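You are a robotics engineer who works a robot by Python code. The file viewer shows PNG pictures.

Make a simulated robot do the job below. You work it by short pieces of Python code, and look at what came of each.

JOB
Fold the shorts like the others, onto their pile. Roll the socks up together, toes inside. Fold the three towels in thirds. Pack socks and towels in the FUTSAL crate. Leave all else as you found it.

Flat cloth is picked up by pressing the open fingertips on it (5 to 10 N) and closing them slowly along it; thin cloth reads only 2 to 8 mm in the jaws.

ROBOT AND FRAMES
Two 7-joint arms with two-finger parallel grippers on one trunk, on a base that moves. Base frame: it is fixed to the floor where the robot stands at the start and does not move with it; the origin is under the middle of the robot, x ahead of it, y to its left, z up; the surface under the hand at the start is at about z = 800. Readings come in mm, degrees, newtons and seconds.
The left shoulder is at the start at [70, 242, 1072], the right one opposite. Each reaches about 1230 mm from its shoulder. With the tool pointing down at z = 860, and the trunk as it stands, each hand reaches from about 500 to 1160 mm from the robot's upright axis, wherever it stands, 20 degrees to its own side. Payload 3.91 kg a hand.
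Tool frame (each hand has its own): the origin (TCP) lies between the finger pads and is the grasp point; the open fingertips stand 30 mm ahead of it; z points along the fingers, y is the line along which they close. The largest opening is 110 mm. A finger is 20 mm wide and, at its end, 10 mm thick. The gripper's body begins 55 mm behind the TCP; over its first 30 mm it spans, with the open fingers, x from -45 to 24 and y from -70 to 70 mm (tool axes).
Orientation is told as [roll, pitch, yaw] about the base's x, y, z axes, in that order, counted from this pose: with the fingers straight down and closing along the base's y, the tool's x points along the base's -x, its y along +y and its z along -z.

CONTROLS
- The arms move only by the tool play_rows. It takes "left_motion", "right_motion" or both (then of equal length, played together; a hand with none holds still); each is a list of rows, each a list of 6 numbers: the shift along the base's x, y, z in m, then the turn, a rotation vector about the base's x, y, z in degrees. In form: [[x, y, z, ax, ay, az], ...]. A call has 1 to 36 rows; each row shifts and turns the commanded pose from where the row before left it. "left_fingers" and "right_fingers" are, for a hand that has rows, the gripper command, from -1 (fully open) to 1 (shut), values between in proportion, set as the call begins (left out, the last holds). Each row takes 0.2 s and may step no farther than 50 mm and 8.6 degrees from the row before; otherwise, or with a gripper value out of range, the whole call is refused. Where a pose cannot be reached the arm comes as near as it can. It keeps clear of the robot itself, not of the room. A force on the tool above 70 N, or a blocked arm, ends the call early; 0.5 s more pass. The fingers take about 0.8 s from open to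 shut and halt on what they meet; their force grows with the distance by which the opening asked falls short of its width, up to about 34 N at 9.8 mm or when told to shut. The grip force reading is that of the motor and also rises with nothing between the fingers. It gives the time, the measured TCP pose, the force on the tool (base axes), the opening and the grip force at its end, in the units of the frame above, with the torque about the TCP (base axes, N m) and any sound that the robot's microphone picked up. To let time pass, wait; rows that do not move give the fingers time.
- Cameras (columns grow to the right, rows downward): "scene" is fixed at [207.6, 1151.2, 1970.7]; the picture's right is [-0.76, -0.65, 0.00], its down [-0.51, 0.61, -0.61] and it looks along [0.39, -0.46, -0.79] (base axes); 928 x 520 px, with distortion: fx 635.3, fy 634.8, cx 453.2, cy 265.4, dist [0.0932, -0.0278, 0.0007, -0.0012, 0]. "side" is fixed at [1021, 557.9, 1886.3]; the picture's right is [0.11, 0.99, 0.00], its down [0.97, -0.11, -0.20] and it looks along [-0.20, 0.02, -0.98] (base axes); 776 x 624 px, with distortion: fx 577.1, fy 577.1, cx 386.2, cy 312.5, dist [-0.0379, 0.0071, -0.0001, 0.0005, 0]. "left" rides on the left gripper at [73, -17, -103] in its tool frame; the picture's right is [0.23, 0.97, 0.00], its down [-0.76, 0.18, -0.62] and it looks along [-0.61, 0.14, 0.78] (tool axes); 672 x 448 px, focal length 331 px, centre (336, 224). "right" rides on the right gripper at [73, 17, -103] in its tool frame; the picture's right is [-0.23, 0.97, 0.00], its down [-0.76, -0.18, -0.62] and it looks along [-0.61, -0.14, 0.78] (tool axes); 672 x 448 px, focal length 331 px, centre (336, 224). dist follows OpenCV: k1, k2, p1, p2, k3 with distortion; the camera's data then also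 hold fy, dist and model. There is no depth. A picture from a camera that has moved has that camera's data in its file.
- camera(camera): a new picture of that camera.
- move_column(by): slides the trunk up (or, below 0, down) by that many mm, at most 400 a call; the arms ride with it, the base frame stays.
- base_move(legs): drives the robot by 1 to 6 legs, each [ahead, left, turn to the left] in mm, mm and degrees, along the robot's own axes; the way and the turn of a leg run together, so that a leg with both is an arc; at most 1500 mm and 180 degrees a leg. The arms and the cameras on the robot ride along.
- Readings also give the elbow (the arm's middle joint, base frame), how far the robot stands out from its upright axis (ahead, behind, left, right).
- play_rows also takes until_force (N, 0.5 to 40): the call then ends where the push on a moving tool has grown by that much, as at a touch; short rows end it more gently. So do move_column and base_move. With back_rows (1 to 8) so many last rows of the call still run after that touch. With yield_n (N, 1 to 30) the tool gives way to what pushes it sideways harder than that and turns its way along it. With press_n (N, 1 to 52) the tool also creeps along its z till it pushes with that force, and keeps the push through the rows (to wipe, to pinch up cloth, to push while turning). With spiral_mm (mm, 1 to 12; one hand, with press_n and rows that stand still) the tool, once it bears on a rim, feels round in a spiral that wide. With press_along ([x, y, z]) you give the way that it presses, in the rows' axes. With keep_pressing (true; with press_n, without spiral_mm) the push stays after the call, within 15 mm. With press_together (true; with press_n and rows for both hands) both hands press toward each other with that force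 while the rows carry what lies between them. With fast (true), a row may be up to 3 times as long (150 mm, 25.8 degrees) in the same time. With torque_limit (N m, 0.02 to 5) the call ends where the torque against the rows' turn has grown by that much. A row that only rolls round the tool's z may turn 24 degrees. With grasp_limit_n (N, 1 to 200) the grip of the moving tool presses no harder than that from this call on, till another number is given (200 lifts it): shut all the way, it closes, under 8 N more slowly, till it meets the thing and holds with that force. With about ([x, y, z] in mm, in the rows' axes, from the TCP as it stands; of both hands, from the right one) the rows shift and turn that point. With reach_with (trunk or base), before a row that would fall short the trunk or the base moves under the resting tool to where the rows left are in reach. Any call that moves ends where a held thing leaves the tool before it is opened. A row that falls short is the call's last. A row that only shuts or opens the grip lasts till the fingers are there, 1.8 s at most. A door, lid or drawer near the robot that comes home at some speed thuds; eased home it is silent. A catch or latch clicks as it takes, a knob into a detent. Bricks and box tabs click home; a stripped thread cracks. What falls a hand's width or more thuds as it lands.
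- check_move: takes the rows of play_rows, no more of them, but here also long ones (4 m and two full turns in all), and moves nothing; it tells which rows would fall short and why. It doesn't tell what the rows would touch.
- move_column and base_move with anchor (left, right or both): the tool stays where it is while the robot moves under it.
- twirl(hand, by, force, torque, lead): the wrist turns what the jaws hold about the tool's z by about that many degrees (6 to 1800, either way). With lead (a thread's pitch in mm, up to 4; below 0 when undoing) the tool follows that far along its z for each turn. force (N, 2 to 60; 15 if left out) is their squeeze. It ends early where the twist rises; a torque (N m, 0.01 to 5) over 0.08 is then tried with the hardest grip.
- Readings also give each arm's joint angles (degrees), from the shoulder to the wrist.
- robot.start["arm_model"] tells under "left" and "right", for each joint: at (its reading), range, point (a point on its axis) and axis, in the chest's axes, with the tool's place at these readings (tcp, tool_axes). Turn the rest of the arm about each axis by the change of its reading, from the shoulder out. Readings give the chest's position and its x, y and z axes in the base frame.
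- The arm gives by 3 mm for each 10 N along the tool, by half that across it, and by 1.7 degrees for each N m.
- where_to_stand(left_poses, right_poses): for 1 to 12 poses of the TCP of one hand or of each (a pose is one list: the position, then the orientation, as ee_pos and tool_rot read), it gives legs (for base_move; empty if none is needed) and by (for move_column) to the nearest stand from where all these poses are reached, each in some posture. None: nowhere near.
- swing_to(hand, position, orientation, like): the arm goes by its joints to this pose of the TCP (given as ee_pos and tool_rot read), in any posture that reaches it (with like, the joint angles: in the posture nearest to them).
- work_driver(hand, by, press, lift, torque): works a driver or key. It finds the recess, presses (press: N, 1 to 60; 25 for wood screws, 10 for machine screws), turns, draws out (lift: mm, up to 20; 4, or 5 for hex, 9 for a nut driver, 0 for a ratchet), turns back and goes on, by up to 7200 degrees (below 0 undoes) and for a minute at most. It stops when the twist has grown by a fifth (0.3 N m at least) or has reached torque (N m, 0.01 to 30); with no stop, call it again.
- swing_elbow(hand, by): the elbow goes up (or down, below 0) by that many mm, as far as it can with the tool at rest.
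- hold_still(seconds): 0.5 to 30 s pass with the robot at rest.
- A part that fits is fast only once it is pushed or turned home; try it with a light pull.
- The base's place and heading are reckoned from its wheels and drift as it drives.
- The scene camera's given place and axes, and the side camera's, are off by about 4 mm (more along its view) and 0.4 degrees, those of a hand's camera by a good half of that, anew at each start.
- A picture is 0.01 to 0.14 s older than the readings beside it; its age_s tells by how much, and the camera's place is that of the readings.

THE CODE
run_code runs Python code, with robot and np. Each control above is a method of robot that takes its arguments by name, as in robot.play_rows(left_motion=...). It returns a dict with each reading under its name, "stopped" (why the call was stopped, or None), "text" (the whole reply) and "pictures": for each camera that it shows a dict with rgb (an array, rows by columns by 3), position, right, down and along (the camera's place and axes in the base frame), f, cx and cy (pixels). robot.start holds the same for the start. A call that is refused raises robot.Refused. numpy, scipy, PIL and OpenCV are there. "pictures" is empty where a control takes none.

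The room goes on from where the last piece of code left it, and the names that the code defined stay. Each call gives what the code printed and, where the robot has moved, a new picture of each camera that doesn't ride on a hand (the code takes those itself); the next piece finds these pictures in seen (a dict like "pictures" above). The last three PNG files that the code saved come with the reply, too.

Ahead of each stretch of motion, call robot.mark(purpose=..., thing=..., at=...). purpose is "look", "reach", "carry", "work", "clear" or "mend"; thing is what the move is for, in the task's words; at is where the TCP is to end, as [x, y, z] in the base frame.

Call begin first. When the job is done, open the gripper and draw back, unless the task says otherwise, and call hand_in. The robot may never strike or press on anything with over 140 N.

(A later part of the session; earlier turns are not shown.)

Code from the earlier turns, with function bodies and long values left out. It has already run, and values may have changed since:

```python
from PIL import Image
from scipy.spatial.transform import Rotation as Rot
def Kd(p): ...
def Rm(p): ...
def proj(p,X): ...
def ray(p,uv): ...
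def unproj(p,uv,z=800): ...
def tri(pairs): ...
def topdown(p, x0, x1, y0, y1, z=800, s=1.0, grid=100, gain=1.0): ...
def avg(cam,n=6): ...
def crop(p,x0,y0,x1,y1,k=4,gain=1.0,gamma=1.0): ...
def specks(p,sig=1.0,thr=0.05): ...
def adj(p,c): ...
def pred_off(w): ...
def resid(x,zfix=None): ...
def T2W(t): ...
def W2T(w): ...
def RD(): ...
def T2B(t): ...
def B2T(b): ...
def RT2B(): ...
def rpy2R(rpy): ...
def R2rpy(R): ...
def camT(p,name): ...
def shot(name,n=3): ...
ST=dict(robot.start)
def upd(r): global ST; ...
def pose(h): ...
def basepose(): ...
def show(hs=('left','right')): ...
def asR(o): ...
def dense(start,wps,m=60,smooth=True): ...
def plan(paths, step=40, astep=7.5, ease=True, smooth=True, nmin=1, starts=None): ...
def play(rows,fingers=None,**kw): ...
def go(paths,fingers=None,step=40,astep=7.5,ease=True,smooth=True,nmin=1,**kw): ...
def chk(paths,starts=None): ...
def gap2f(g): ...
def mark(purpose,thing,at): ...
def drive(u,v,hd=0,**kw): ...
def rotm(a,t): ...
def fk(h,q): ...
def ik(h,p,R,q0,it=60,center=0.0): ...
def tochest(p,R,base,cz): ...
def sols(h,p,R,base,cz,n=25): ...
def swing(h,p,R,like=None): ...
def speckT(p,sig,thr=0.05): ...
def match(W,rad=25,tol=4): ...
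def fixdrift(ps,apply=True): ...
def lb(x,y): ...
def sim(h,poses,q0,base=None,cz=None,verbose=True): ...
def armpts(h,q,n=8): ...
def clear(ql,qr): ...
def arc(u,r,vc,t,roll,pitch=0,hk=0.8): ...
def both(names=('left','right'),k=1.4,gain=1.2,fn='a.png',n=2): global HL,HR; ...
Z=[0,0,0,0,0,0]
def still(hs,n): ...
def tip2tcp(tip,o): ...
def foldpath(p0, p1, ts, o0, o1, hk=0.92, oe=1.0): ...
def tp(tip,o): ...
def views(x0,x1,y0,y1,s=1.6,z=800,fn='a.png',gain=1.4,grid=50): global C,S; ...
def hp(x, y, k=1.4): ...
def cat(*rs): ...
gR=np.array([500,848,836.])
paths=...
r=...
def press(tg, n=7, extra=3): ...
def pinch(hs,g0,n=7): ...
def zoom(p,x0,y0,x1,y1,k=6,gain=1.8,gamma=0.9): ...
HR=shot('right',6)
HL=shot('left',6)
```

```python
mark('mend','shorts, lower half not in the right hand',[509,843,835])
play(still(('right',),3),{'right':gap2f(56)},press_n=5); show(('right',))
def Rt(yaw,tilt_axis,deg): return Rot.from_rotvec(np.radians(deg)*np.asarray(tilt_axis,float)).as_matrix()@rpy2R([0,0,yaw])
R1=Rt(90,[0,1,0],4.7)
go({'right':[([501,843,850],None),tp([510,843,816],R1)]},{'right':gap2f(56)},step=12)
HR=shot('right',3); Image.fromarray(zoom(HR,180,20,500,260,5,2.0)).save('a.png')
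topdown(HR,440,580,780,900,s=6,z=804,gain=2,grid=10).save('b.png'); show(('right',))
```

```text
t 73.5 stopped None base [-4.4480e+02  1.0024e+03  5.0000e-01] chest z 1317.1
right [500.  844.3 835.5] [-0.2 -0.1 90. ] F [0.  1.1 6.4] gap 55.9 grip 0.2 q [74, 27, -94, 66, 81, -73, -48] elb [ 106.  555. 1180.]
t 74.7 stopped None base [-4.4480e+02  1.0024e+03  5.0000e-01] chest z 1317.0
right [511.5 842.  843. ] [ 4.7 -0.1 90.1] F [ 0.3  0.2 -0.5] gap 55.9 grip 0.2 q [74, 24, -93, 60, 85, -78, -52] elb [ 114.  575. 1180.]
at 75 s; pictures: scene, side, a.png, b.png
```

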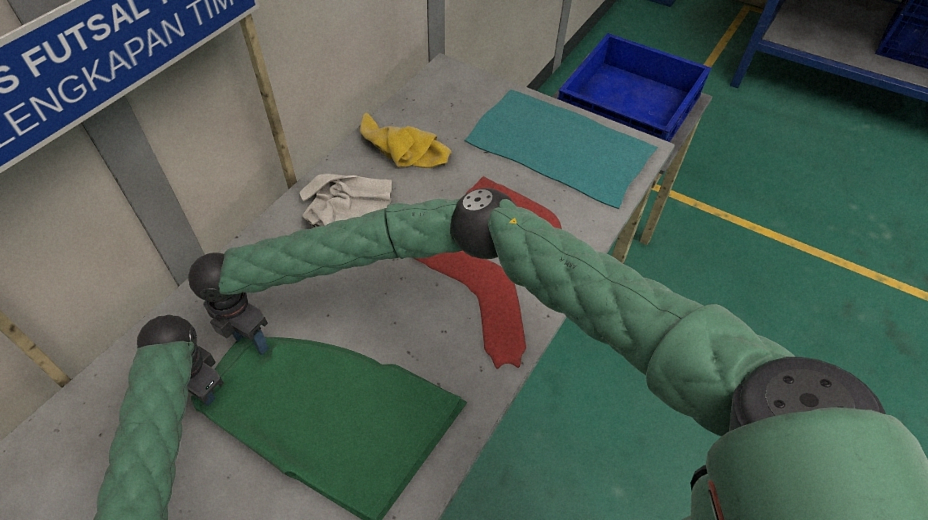

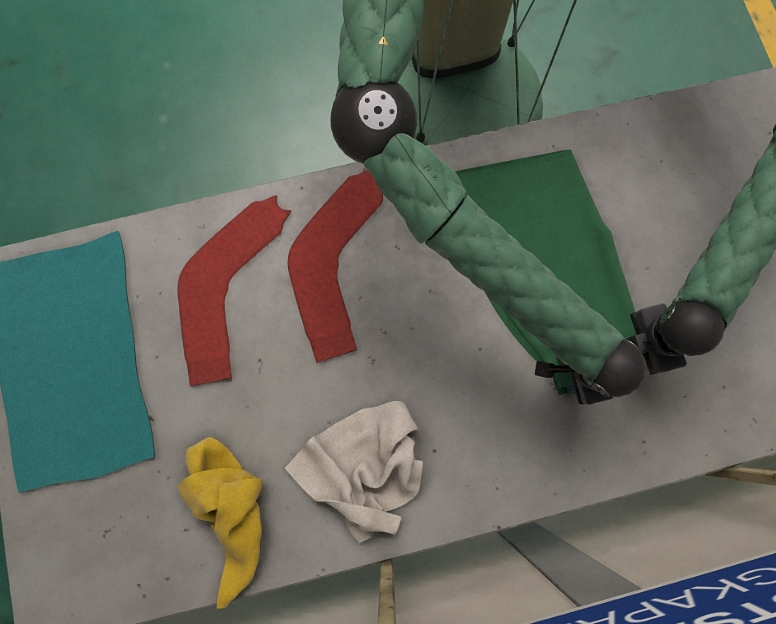

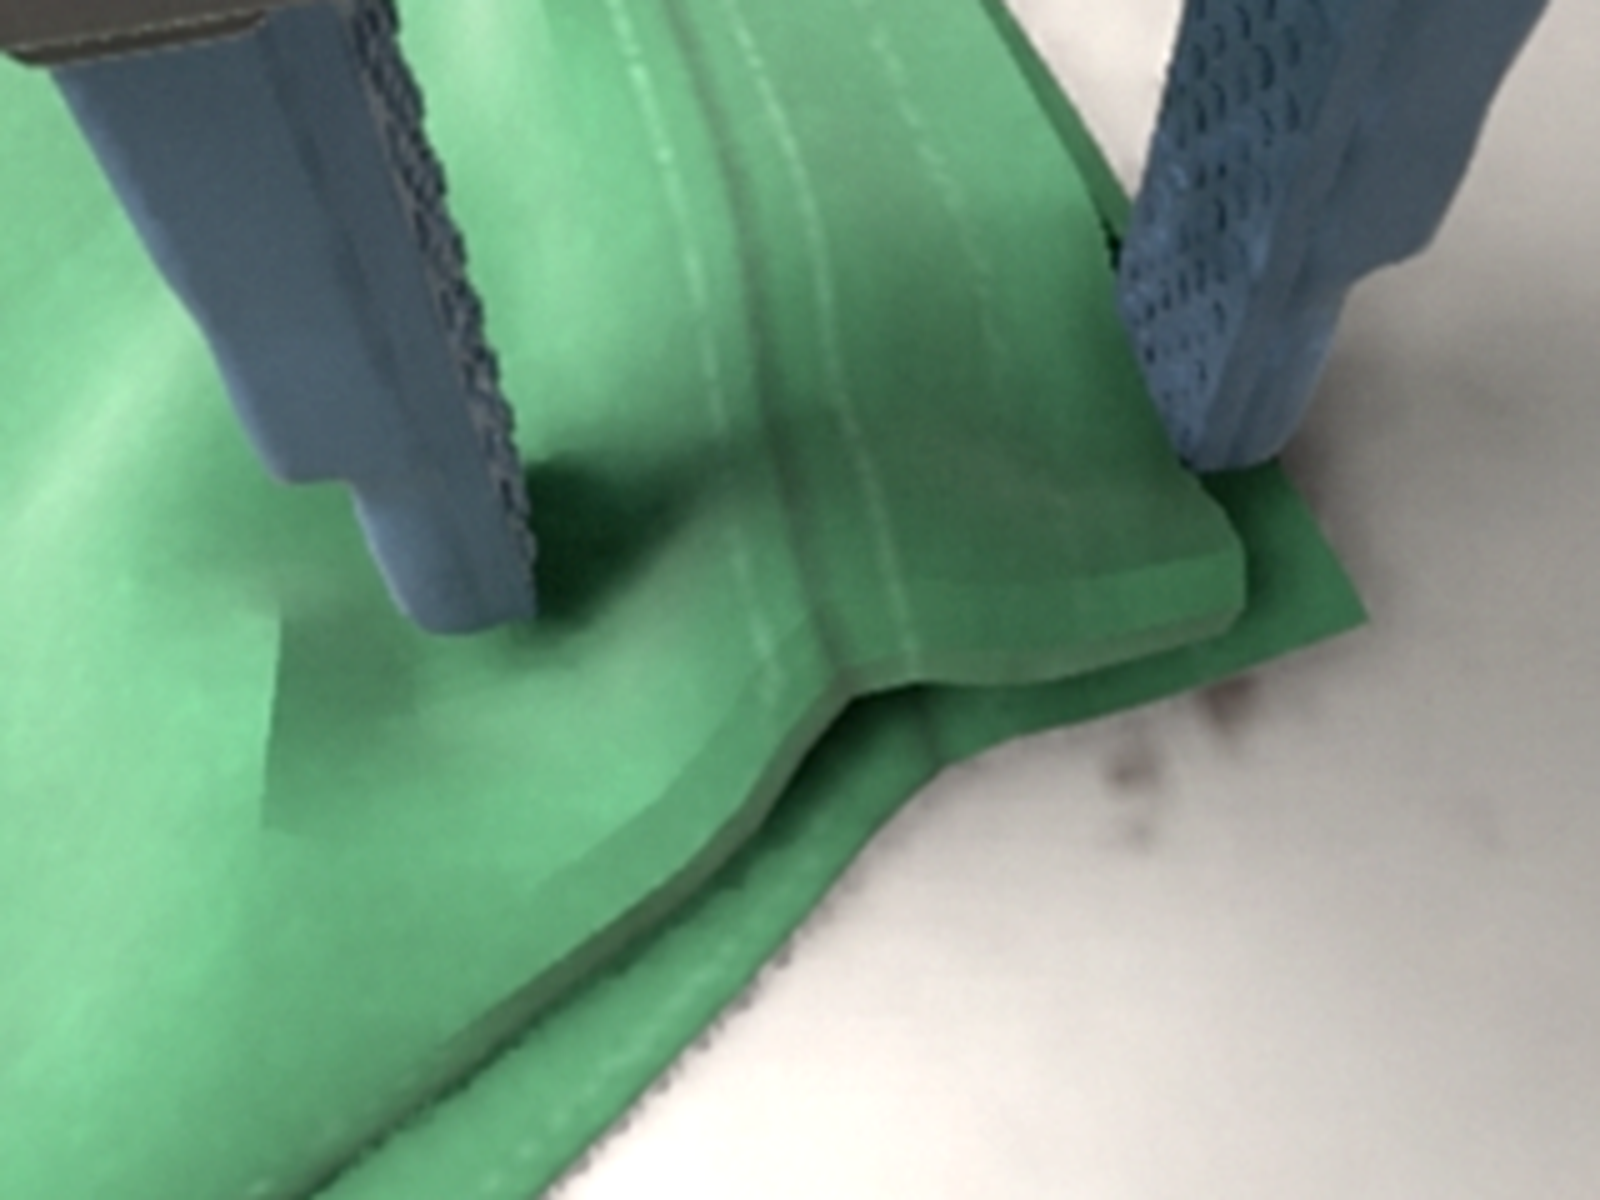

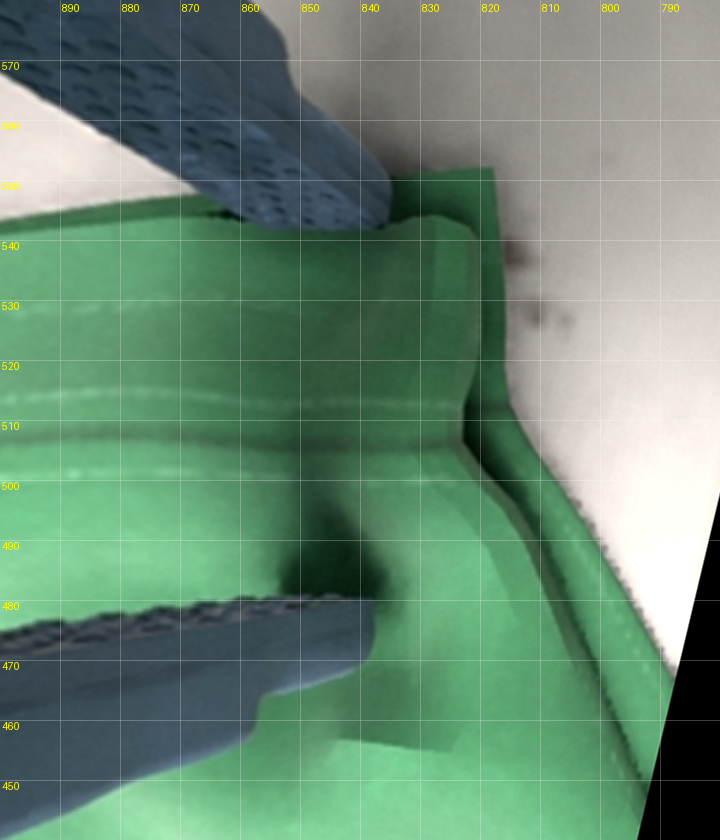

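```python
go({'right':[tp([516,846,821],R1),tp([519,848,812],R1)]},{'right':gap2f(72)},step=8)
press({'right':tp([519,848,806],R1)},8,4); show(('right',))
HR=shot('right',2); ims=[zoom(HR,160,20,520,260,2.5,2.0)]
def stage(h,g,shift,dtilt,axis,n=8):
    rows={h:np.array([np.r_[RT2B()@np.asarray(shift,float)/1000,RT2B()@np.asarray(axis,float)*dtilt],Z,Z])}
    return play(rows,{h:gap2f(g) if g>0 else 1},press_n=n)
stage('right',54,[-8.3,0,0],1.3,[0,1,0]); show(('right',))
HR=shot('right',2); ims.append(zoom(HR,160,20,520,260,2.5,2.0))
Image.fromarray(np.hstack(ims)).save('a.png')
```

```text
t 77.1 stopped None base [-4.4490e+02  1.0024e+03  5.0000e-01] chest z 1317.1
right [521.6 848.1 833.4] [ 4.3 -0.1 90. ] F [-2.1 -0.5  7.9] gap 71.8 grip 0.1 q [74, 22, -93, 57, 84, -78, -54] elb [ 118.  593. 1172.]
t 77.9 stopped None base [-4.4470e+02  1.0025e+03  5.0000e-01] chest z 1317.0
right [515.6 848.4 833.3] [ 5.1  0.  89.9] F [ 7.3 -0.4  6.4] gap 55.1 grip 2.8 q [74, 23, -92, 58, 84, -78, -53] elb [ 117.  588. 1172.]
at 78 s; pictures: scene, side, a.png
```

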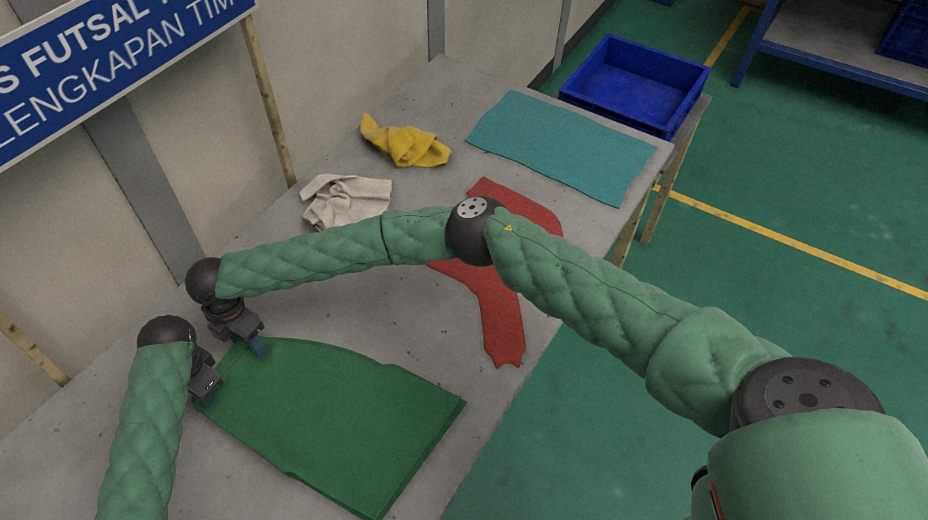

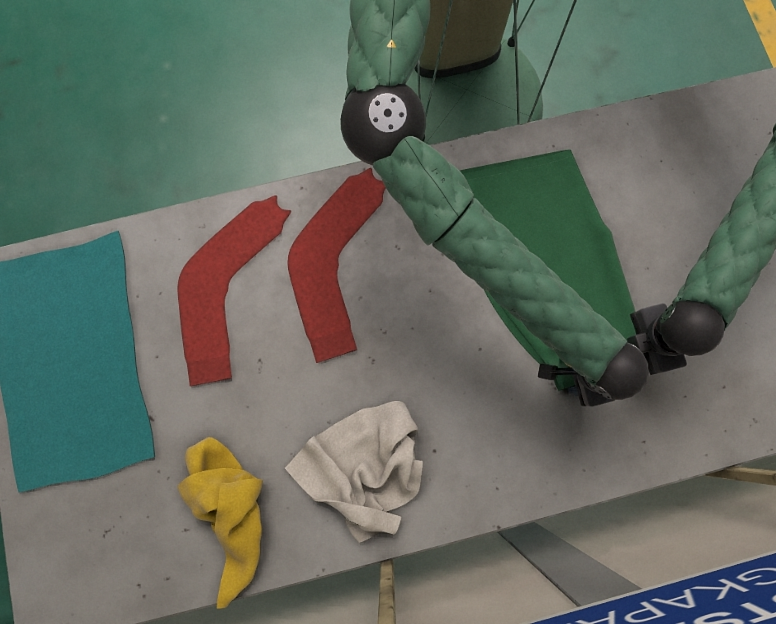

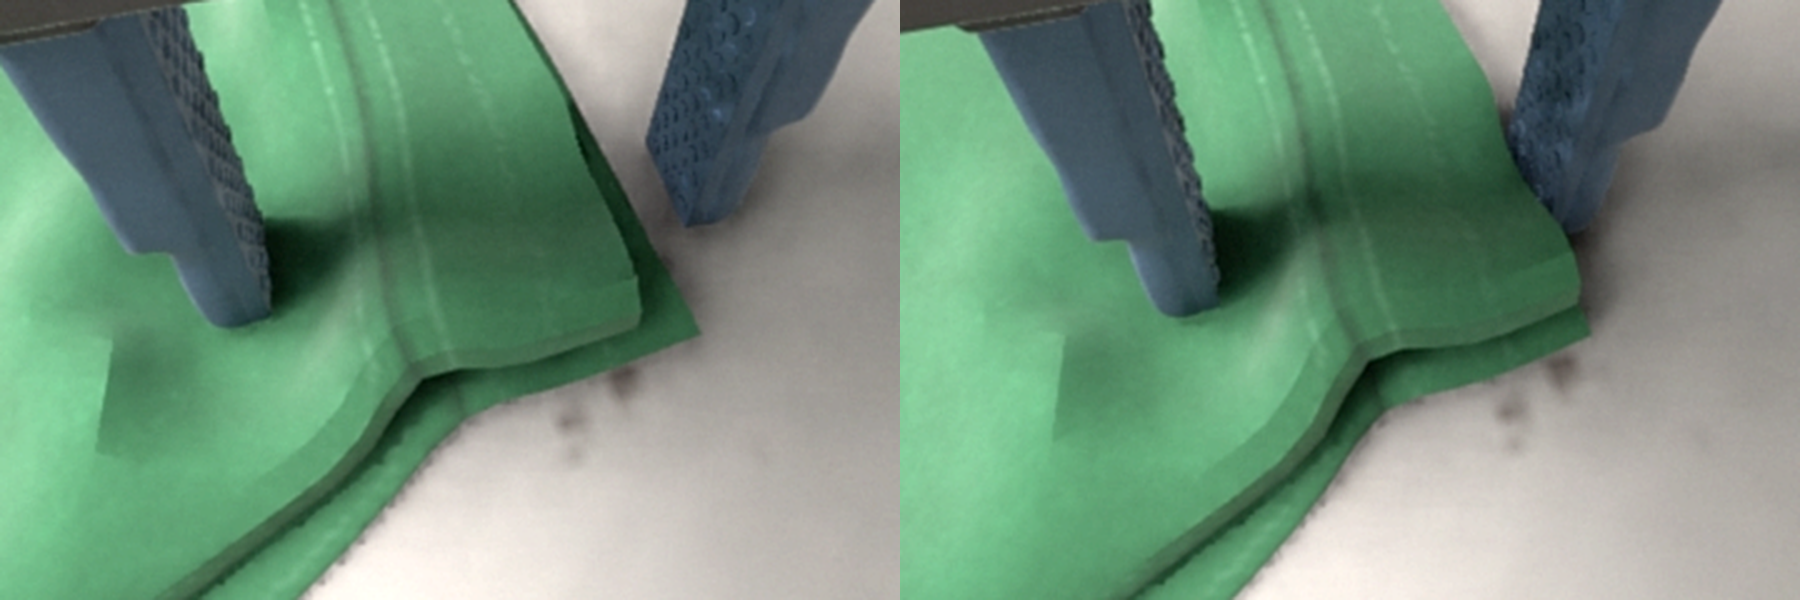

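```python
stage('right',36,[-8,0,0],2.2,[0,1,0],6); show(('right',))
HR=shot('right',2); Image.fromarray(zoom(HR,180,20,500,260,4,2.0)).save('a.png')
```

```text
STOPPED: stopped in row 3 (right hand): the held thing left the tool; the commanded pose is now the measured one
t 79.4 stopped stopped in row 3 (right hand): the held thing left the tool; the commanded pose is now the measured one base [-4.4490e+02  1.0024e+03  5.0000e-01] chest z 1316.8
right [505.1 847.2 833.6] [ 8.  -0.1 89.9] F [1.  0.5 0.5] gap 34.4 grip 1.0 q [73, 23, -92, 59, 86, -81, -53] elb [ 116.  586. 1170.]
at 79 s; pictures: scene, side, a.png
```

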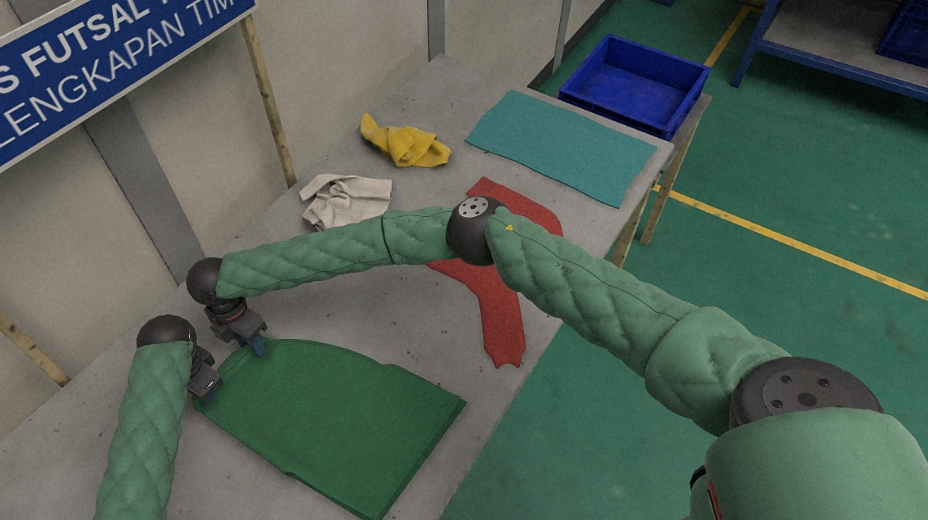

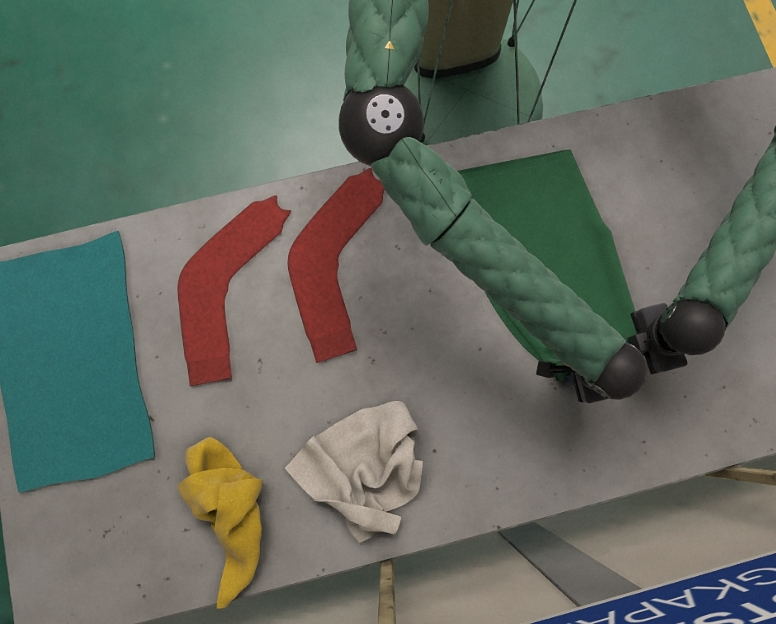

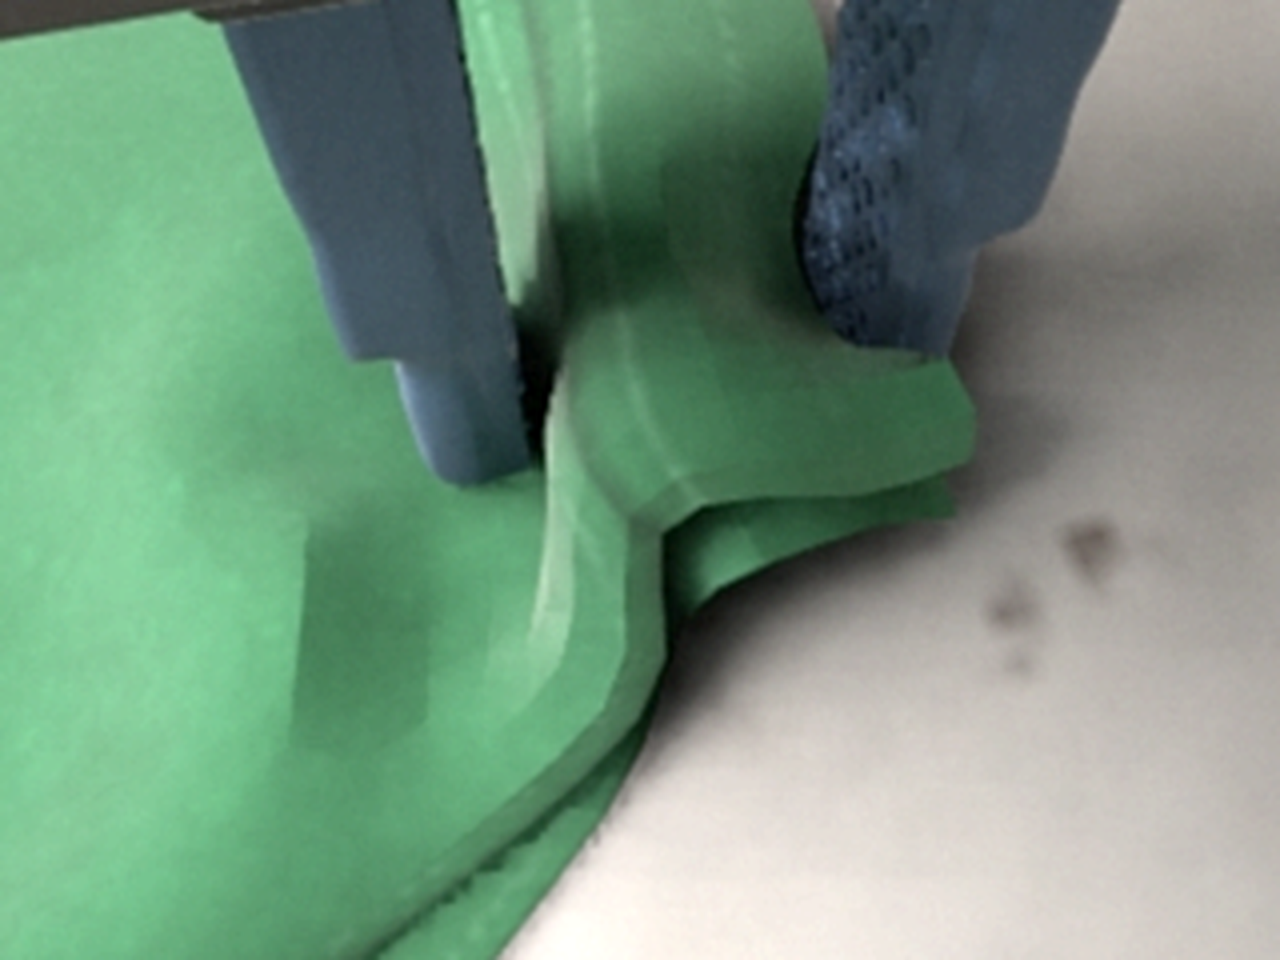

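```python
stage('right',0,[-6,0,-0.5],0,[0,1,0],4); show()
HR=shot('right',2); Image.fromarray(zoom(HR,180,20,500,260,4,2.0)).save('a.png')
```

```text
t 80.7 stopped None base [-4.4480e+02  1.0024e+03  5.0000e-01] chest z 1317.0
left [499.4 977.6 842.1] [  0.5  -0.2 -90.1] F [-0.3 -0.3  5.7] gap 10.7 grip 27.8 q [70, 11, -84, 58, 71, -80, -43] elb [ 125. 1315. 1134.]
right [498.6 846.9 833.5] [ 8.  -0.3 89.9] F [0.4 1.9 3.9] gap 9.6 grip 33.5 q [73, 24, -92, 60, 86, -81, -53] elb [ 113.  579. 1169.]
at 81 s; pictures: scene, side, a.png
```

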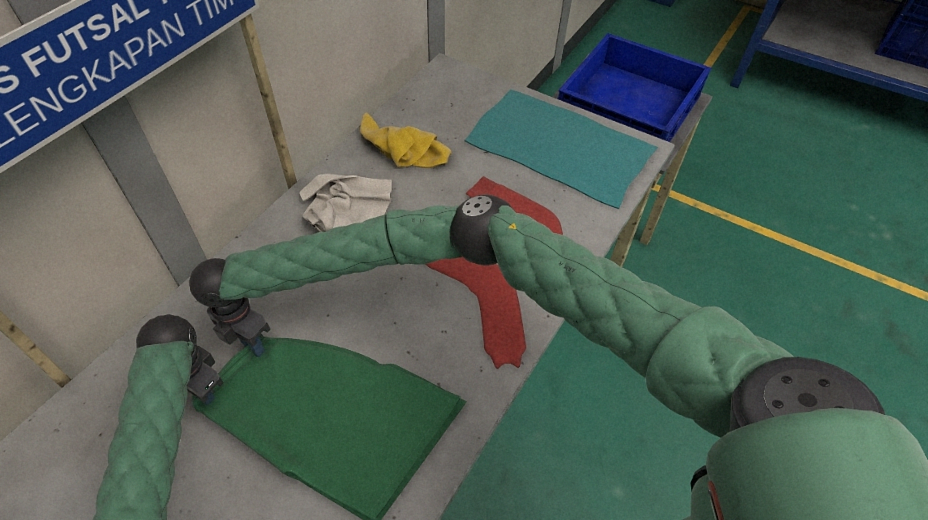

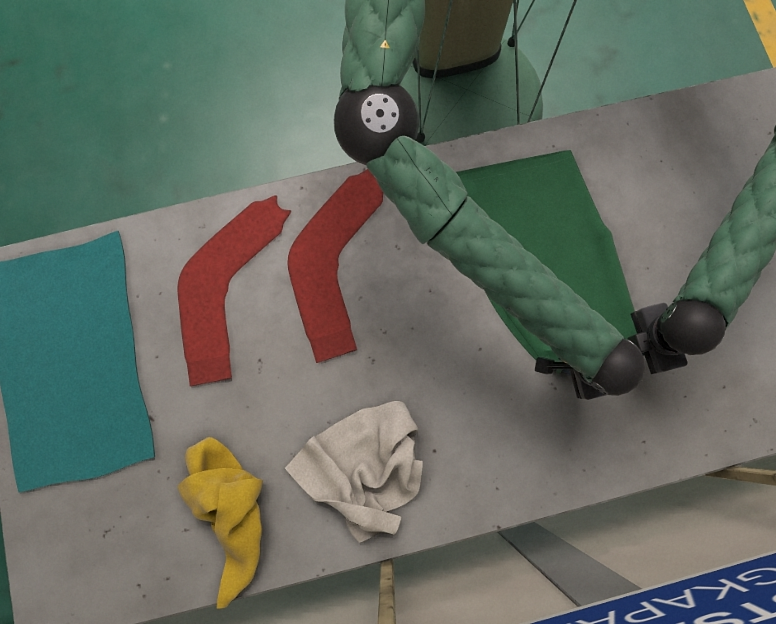

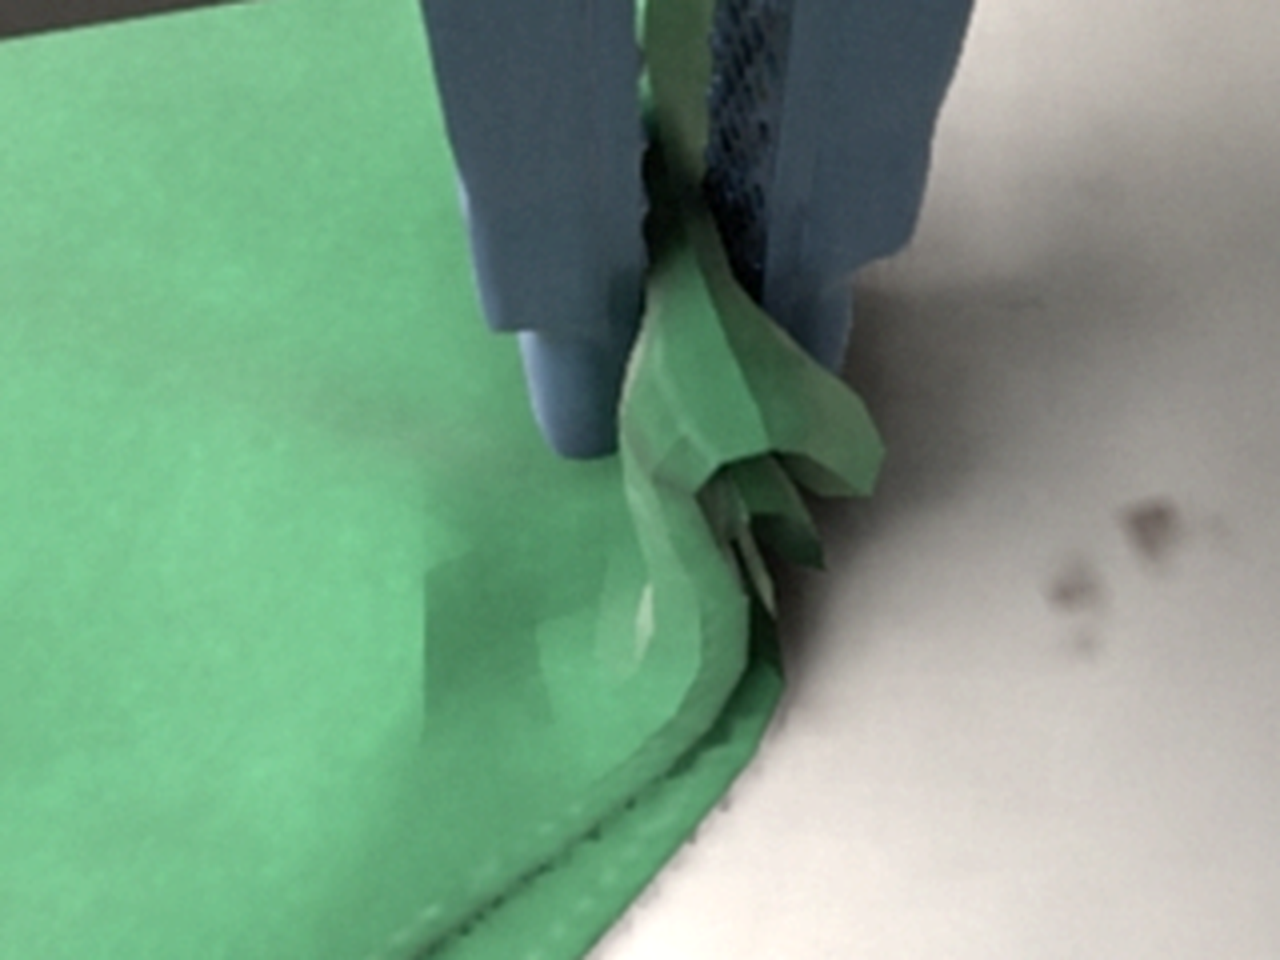

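```python
def pairpose(mid,ang,half=65.3,tilt=0,dz=0):
    # mid: fingertip midpoint; ang: turn from the grasp; returns left,right poses
    Rz=Rot.from_euler('z',ang,degrees=True).as_matrix(); Ty=Rot.from_euler('y',tilt,degrees=True).as_matrix()
    d=Rz@np.array([0,half,0.]); mid=np.asarray(mid,float)
    return tp(mid+d+[0,0,dz],Rz@Ty@rpy2R([0,0,-90])),tp(mid-d-[0,0,dz],Rz@Ty@rpy2R([0,0,90]))
lift=[pairpose([475,912,860],0,dz=4),pairpose([400,912,1000],0,dz=4),pairpose([350,915,1150],-8,dz=3),pairpose([350,920,1260],-45,dz=3),pairpose([378,925,1280],-93,dz=3)]
for cz in (1317,1420):
    print(cz)
    a=sim('left',[w[0] for w in lift],ST['left_joint angles'],cz=cz); b=sim('right',[w[1] for w in lift],ST['right_joint angles'],cz=cz)
    print([round(clear(x[0],y[0])) for x,y in zip(a,b)])
lay=[pairpose([378,1490,1280],-93),pairpose([385,1680,1060],-93),pairpose([375,1470,845],-93,tilt=20)]
a=sim('left',[w[0] for w in lay],a[-1][0],base=[-445,1560,0],cz=1317); b=sim('right',[w[1] for w in lay],b[-1][0],base=[-445,1560,0],cz=1317)
print([round(clear(x[0],y[0])) for x,y in zip(a,b)])
r=chk({'left':[w[0] for w in lift],'right':[w[1] for w in lift]})
```

```text
1317
l [475 977 894] q [ 72  13 -86  65  74 -83 -39] err 0.0 0.0 margin 32 j 6 elb [ 572.  329. 1158.]
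l [ 400  977 1034] q [ 82  21 -89  84  83 -88 -27] err 0.0 0.0 margin 27 j 6 elb [ 577.  394. 1249.]
l [ 359  980 1183] q [ 95  23 -92  92  95 -90 -30] err 0.0 0.0 margin 25 j 6 elb [ 572.  417. 1368.]
l [ 396  966 1293] q [104  19 -93  82 103 -94 -72] err 0.0 0.0 margin 21 j 6 elb [ 571.  380. 1444.]
l [ 443  922 1313] q [ 104   12  -92   70  103  -95 -125] err 0.0 0.0 margin 20 j 6 elb [ 584.  312. 1449.]
r [475 847 886] q [ 74  30 -90  73  79 -78 -45] err 0.0 0.0 margin 37 j 6 elb [ 531. -484. 1183.]
r [ 400  847 1026] q [ 82  38 -90  92  84 -86 -35] err 0.0 0.0 margin 29 j 6 elb [ 508. -549. 1258.]
r [ 341  850 1177] q [ 95  42 -92 102  94 -91 -21] err 0.0 0.0 margin 24 j 6 elb [ 490. -578. 1355.]
r [ 304  874 1287] q [106  40 -94 104 104 -93  19] err 0.0 0.0 margin 22 j 6 elb [ 480. -570. 1438.]
r [ 313  928 1307] q [110  35 -97 101 107 -91  69] err 0.0 0.0 margin 24 j 6 elb [ 502. -523. 1474.]
[131, 131, 131, 131, 102]
1420
l [475 977 894] q [ 66  10 -85  57  70 -77 -42] err 0.0 0.0 margin 33 j 2 elb [ 556.  299. 1205.]
l [ 400  977 1034] q [ 73  19 -87  81  75 -85 -29] err 0.0 0.0 margin 30 j 6 elb [ 565.  384. 1278.]
l [ 359  980 1183] q [ 86  23 -90  92  87 -88 -30] err 0.0 0.0 margin 27 j 6 elb [ 574.  417. 1391.]
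l [ 396  966 1293] q [ 96  20 -92  85  96 -90 -71] err 0.0 0.0 margin 25 j 6 elb [ 581.  388. 1477.]
l [ 443  922 1313] q [  97   13  -92   73   97  -91 -123] err 0.0 0.0 margin 24 j 6 elb [ 594.  322. 1489.]
r [475 847 886] q [ 67  27 -90  66  75 -73 -48] err 0.0 0.0 margin 42 j 6 elb [ 525. -456. 1229.]
r [ 400  847 1026] q [ 74  37 -89  88  77 -82 -37] err 0.0 0.0 margin 33 j 6 elb [ 502. -538. 1295.]
r [ 341  850 1177] q [ 85  42 -90 102  86 -88 -21] err 0.0 0.0 margin 27 j 6 elb [ 490. -578. 1385.]
r [ 304  874 1287] q [ 96  41 -92 107  95 -91  21] err 0.0 0.0 margin 24 j 6 elb [ 490. -577. 1465.]
r [ 313  928 1307] q [100  36 -95 103  98 -89  71] err 0.0 0.0 margin 26 j 6 elb [ 517. -532. 1500.]
[131, 131, 131, 131, 104]
l [ 443 1487 1310] q [ 104   13  -92   71  103  -95 -125] err 0.0 0.0 margin 20 j 6 elb [ 582.  325. 1448.]
l [ 450 1677 1090] q [  91   31  -96   83   92  -85 -131] err 0.0 0.0 margin 30 j 6 elb [ 547.  482. 1325.]
l [ 440 1456  873] q [  79    1 -104   59   77  -89 -122] err 0.0 0.0 margin 24 j 2 elb [ 592.  215. 1206.]
r [ 313 1493 1310] q [109  33 -95 100 106 -93  69] err 0.0 0.0 margin 22 j 6 elb [ 510. -513. 1467.]
r [ 320 1683 1090] q [ 94  15 -99  91  94 -82  79] err 0.0 0.0 margin 33 j 6 elb [ 593. -352. 1347.]
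r [ 309 1463  873] q [ 70  41 -93 100  83 -60  60] err 0.0 0.0 margin 44 j 4 elb [ 470. -573. 1172.]
[103, 95, 106]
every row is in reach
at 81 s; pictures: scene, side
```

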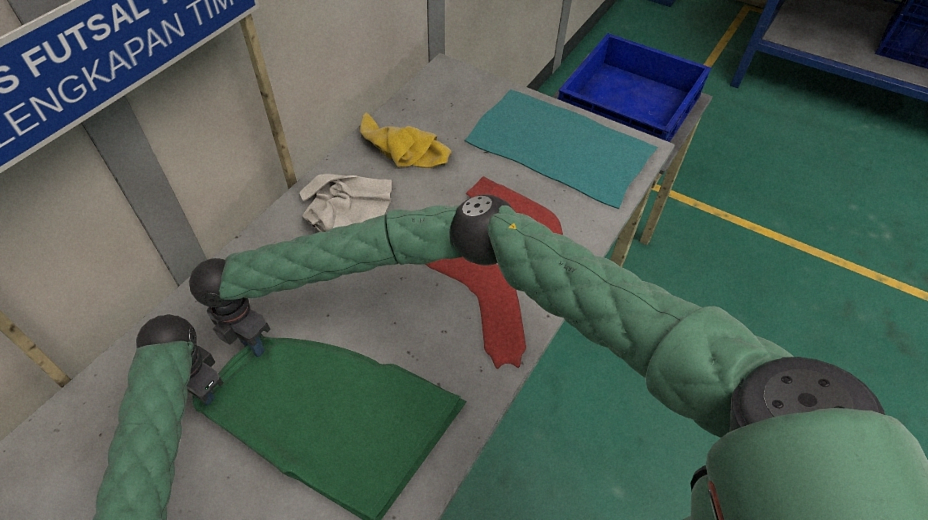

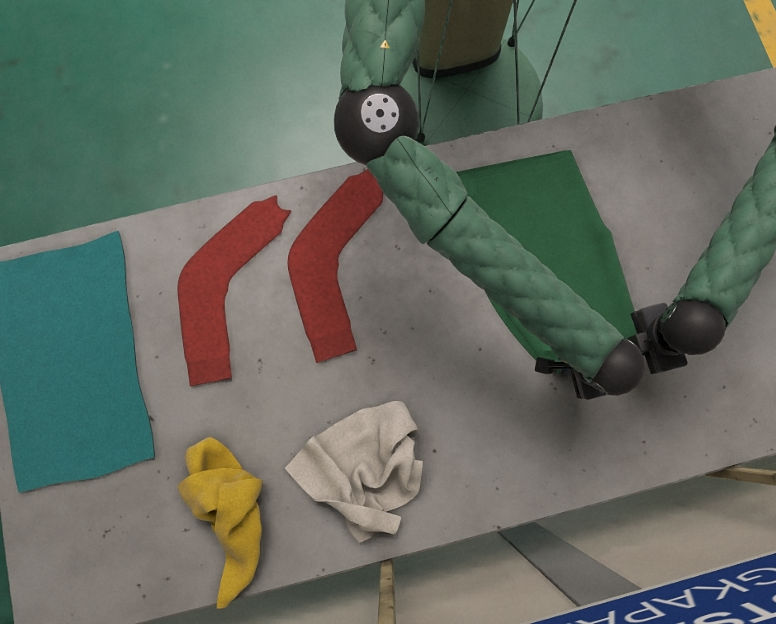

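```python
def pairpose(mid,ang,half=65.3,tilt=0,dz=0,spl=(0,0)):
    Rz=Rot.from_euler('z',ang,degrees=True).as_matrix(); Ty=Rot.from_euler('y',tilt,degrees=True).as_matrix()
    d=Rz@np.array([0,half,0.]); mid=np.asarray(mid,float)
    Sx=lambda a:Rot.from_euler('x',a,degrees=True).as_matrix()
    return tp(mid+d+[0,0,dz],Rz@Ty@Sx(-spl[0])@rpy2R([0,0,-90])),tp(mid-d-[0,0,dz],Rz@Ty@Sx(spl[1])@rpy2R([0,0,90]))
SP=(3,10)
lift=[pairpose([478,912,860],0,dz=2),pairpose([410,912,1000],0),pairpose([350,915,1160],-5,spl=(1,3)),pairpose([350,920,1265],-45,spl=(2,7)),pairpose([378,925,1285],-93,spl=SP)]
def gopair(ws,**kw): return go({'left':[w[0] for w in ws],'right':[w[1] for w in ws]},**kw)
mark('carry','shorts',lift[-1][0][0])
gopair(lift,step=32,astep=6); show()
both(); C=shot('scene',2); crop(C,0,100,500,520,2.5,1.4).save('b.png')
```

```text
t 86.8 stopped None base [-4.4480e+02  1.0024e+03  5.0000e-01] chest z 1316.8
left [ 445.   921.9 1312.8] [  0.2  -3.  177.3] F [-3.1  0.   0.1] gap 8.5 grip 33.9 q [99, 11, -82, 69, 97, -103, -124] elb [ 150. 1320. 1407.]
right [ 309.4  928.3 1311.5] [-0.1 -9.5 -3.1] F [ 3.1 -0.1 -3.3] gap 8.9 grip 30.4 q [102, 36, -84, 106, 93, -97, 74] elb [  76.  476. 1416.]
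at 88 s; pictures: scene, side, a.png, b.png
```

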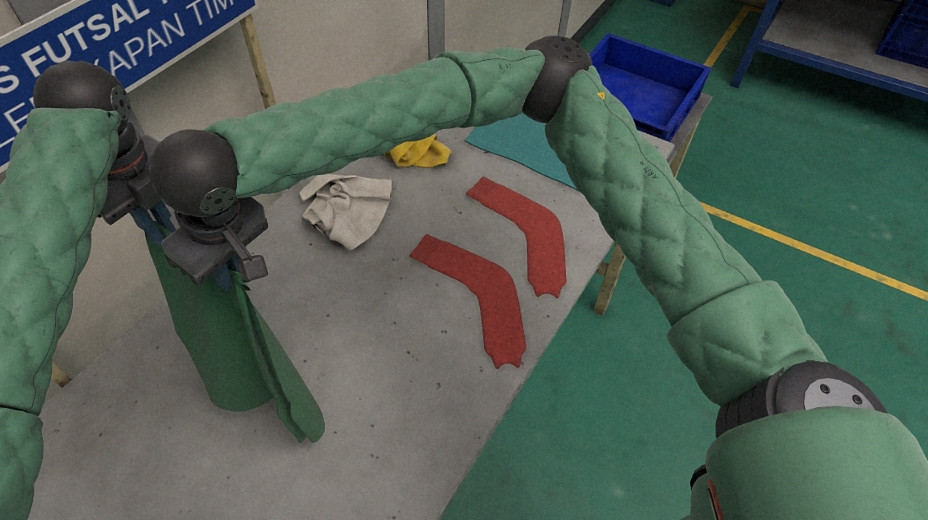

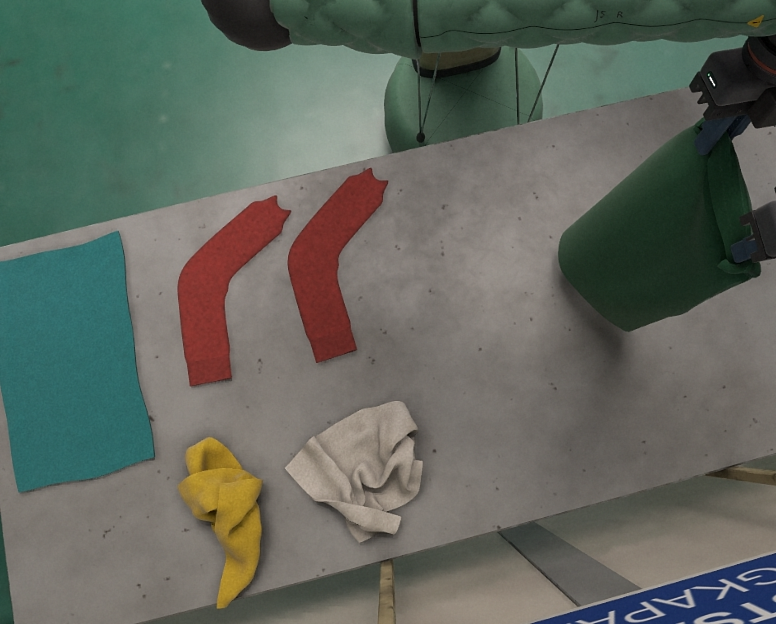

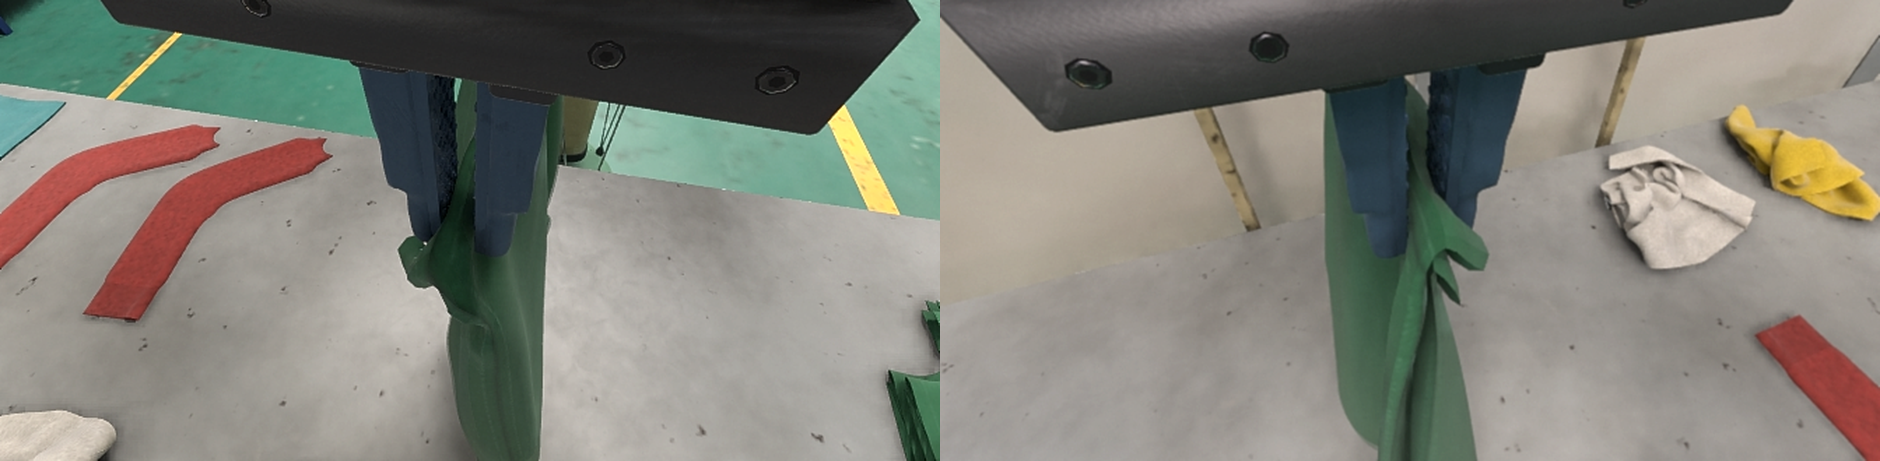

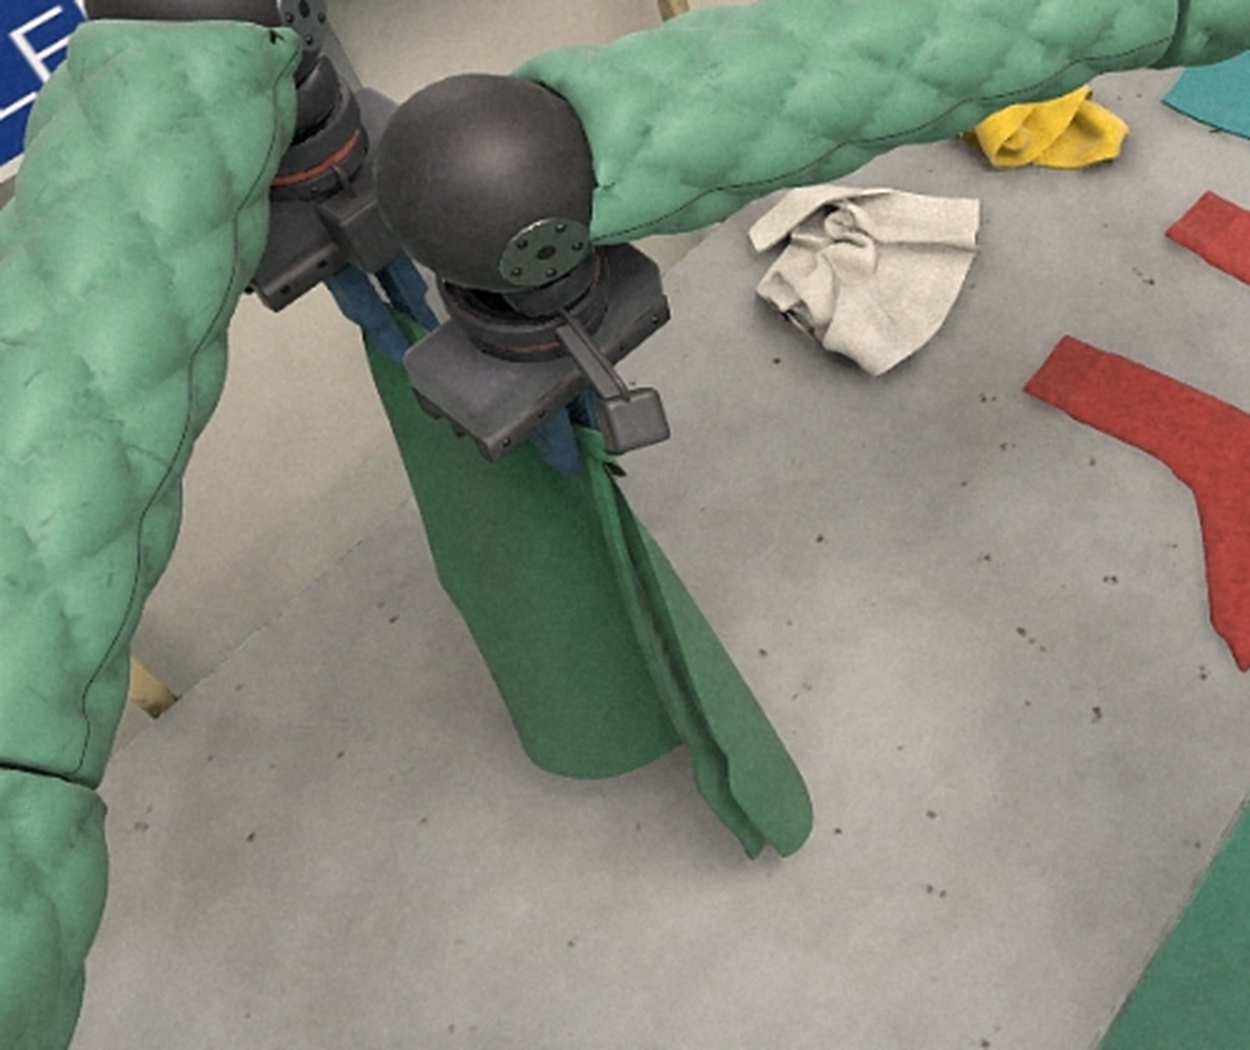

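```python
S=shot('side',3);C=shot('scene',3)
print(tri([(S,(628,331)),(C,(211,401))]))
a=topdown(S,150,550,750,1100,s=2.2,z=868,gain=1.6,grid=50); b=topdown(C,150,550,750,1100,s=2.2,z=868,gain=1.6,grid=50)
Image.fromarray(np.hstack([a,b])).save('a.png')
crop(C,200,260,350,460,5,1.8).save('b.png')
```

```text
(array([469.57965536, 974.60492214, 827.15256429]), [np.float64(4.713321466297031), np.float64(4.713321466297037)])
at 89 s; pictures: a.png, b.png
```

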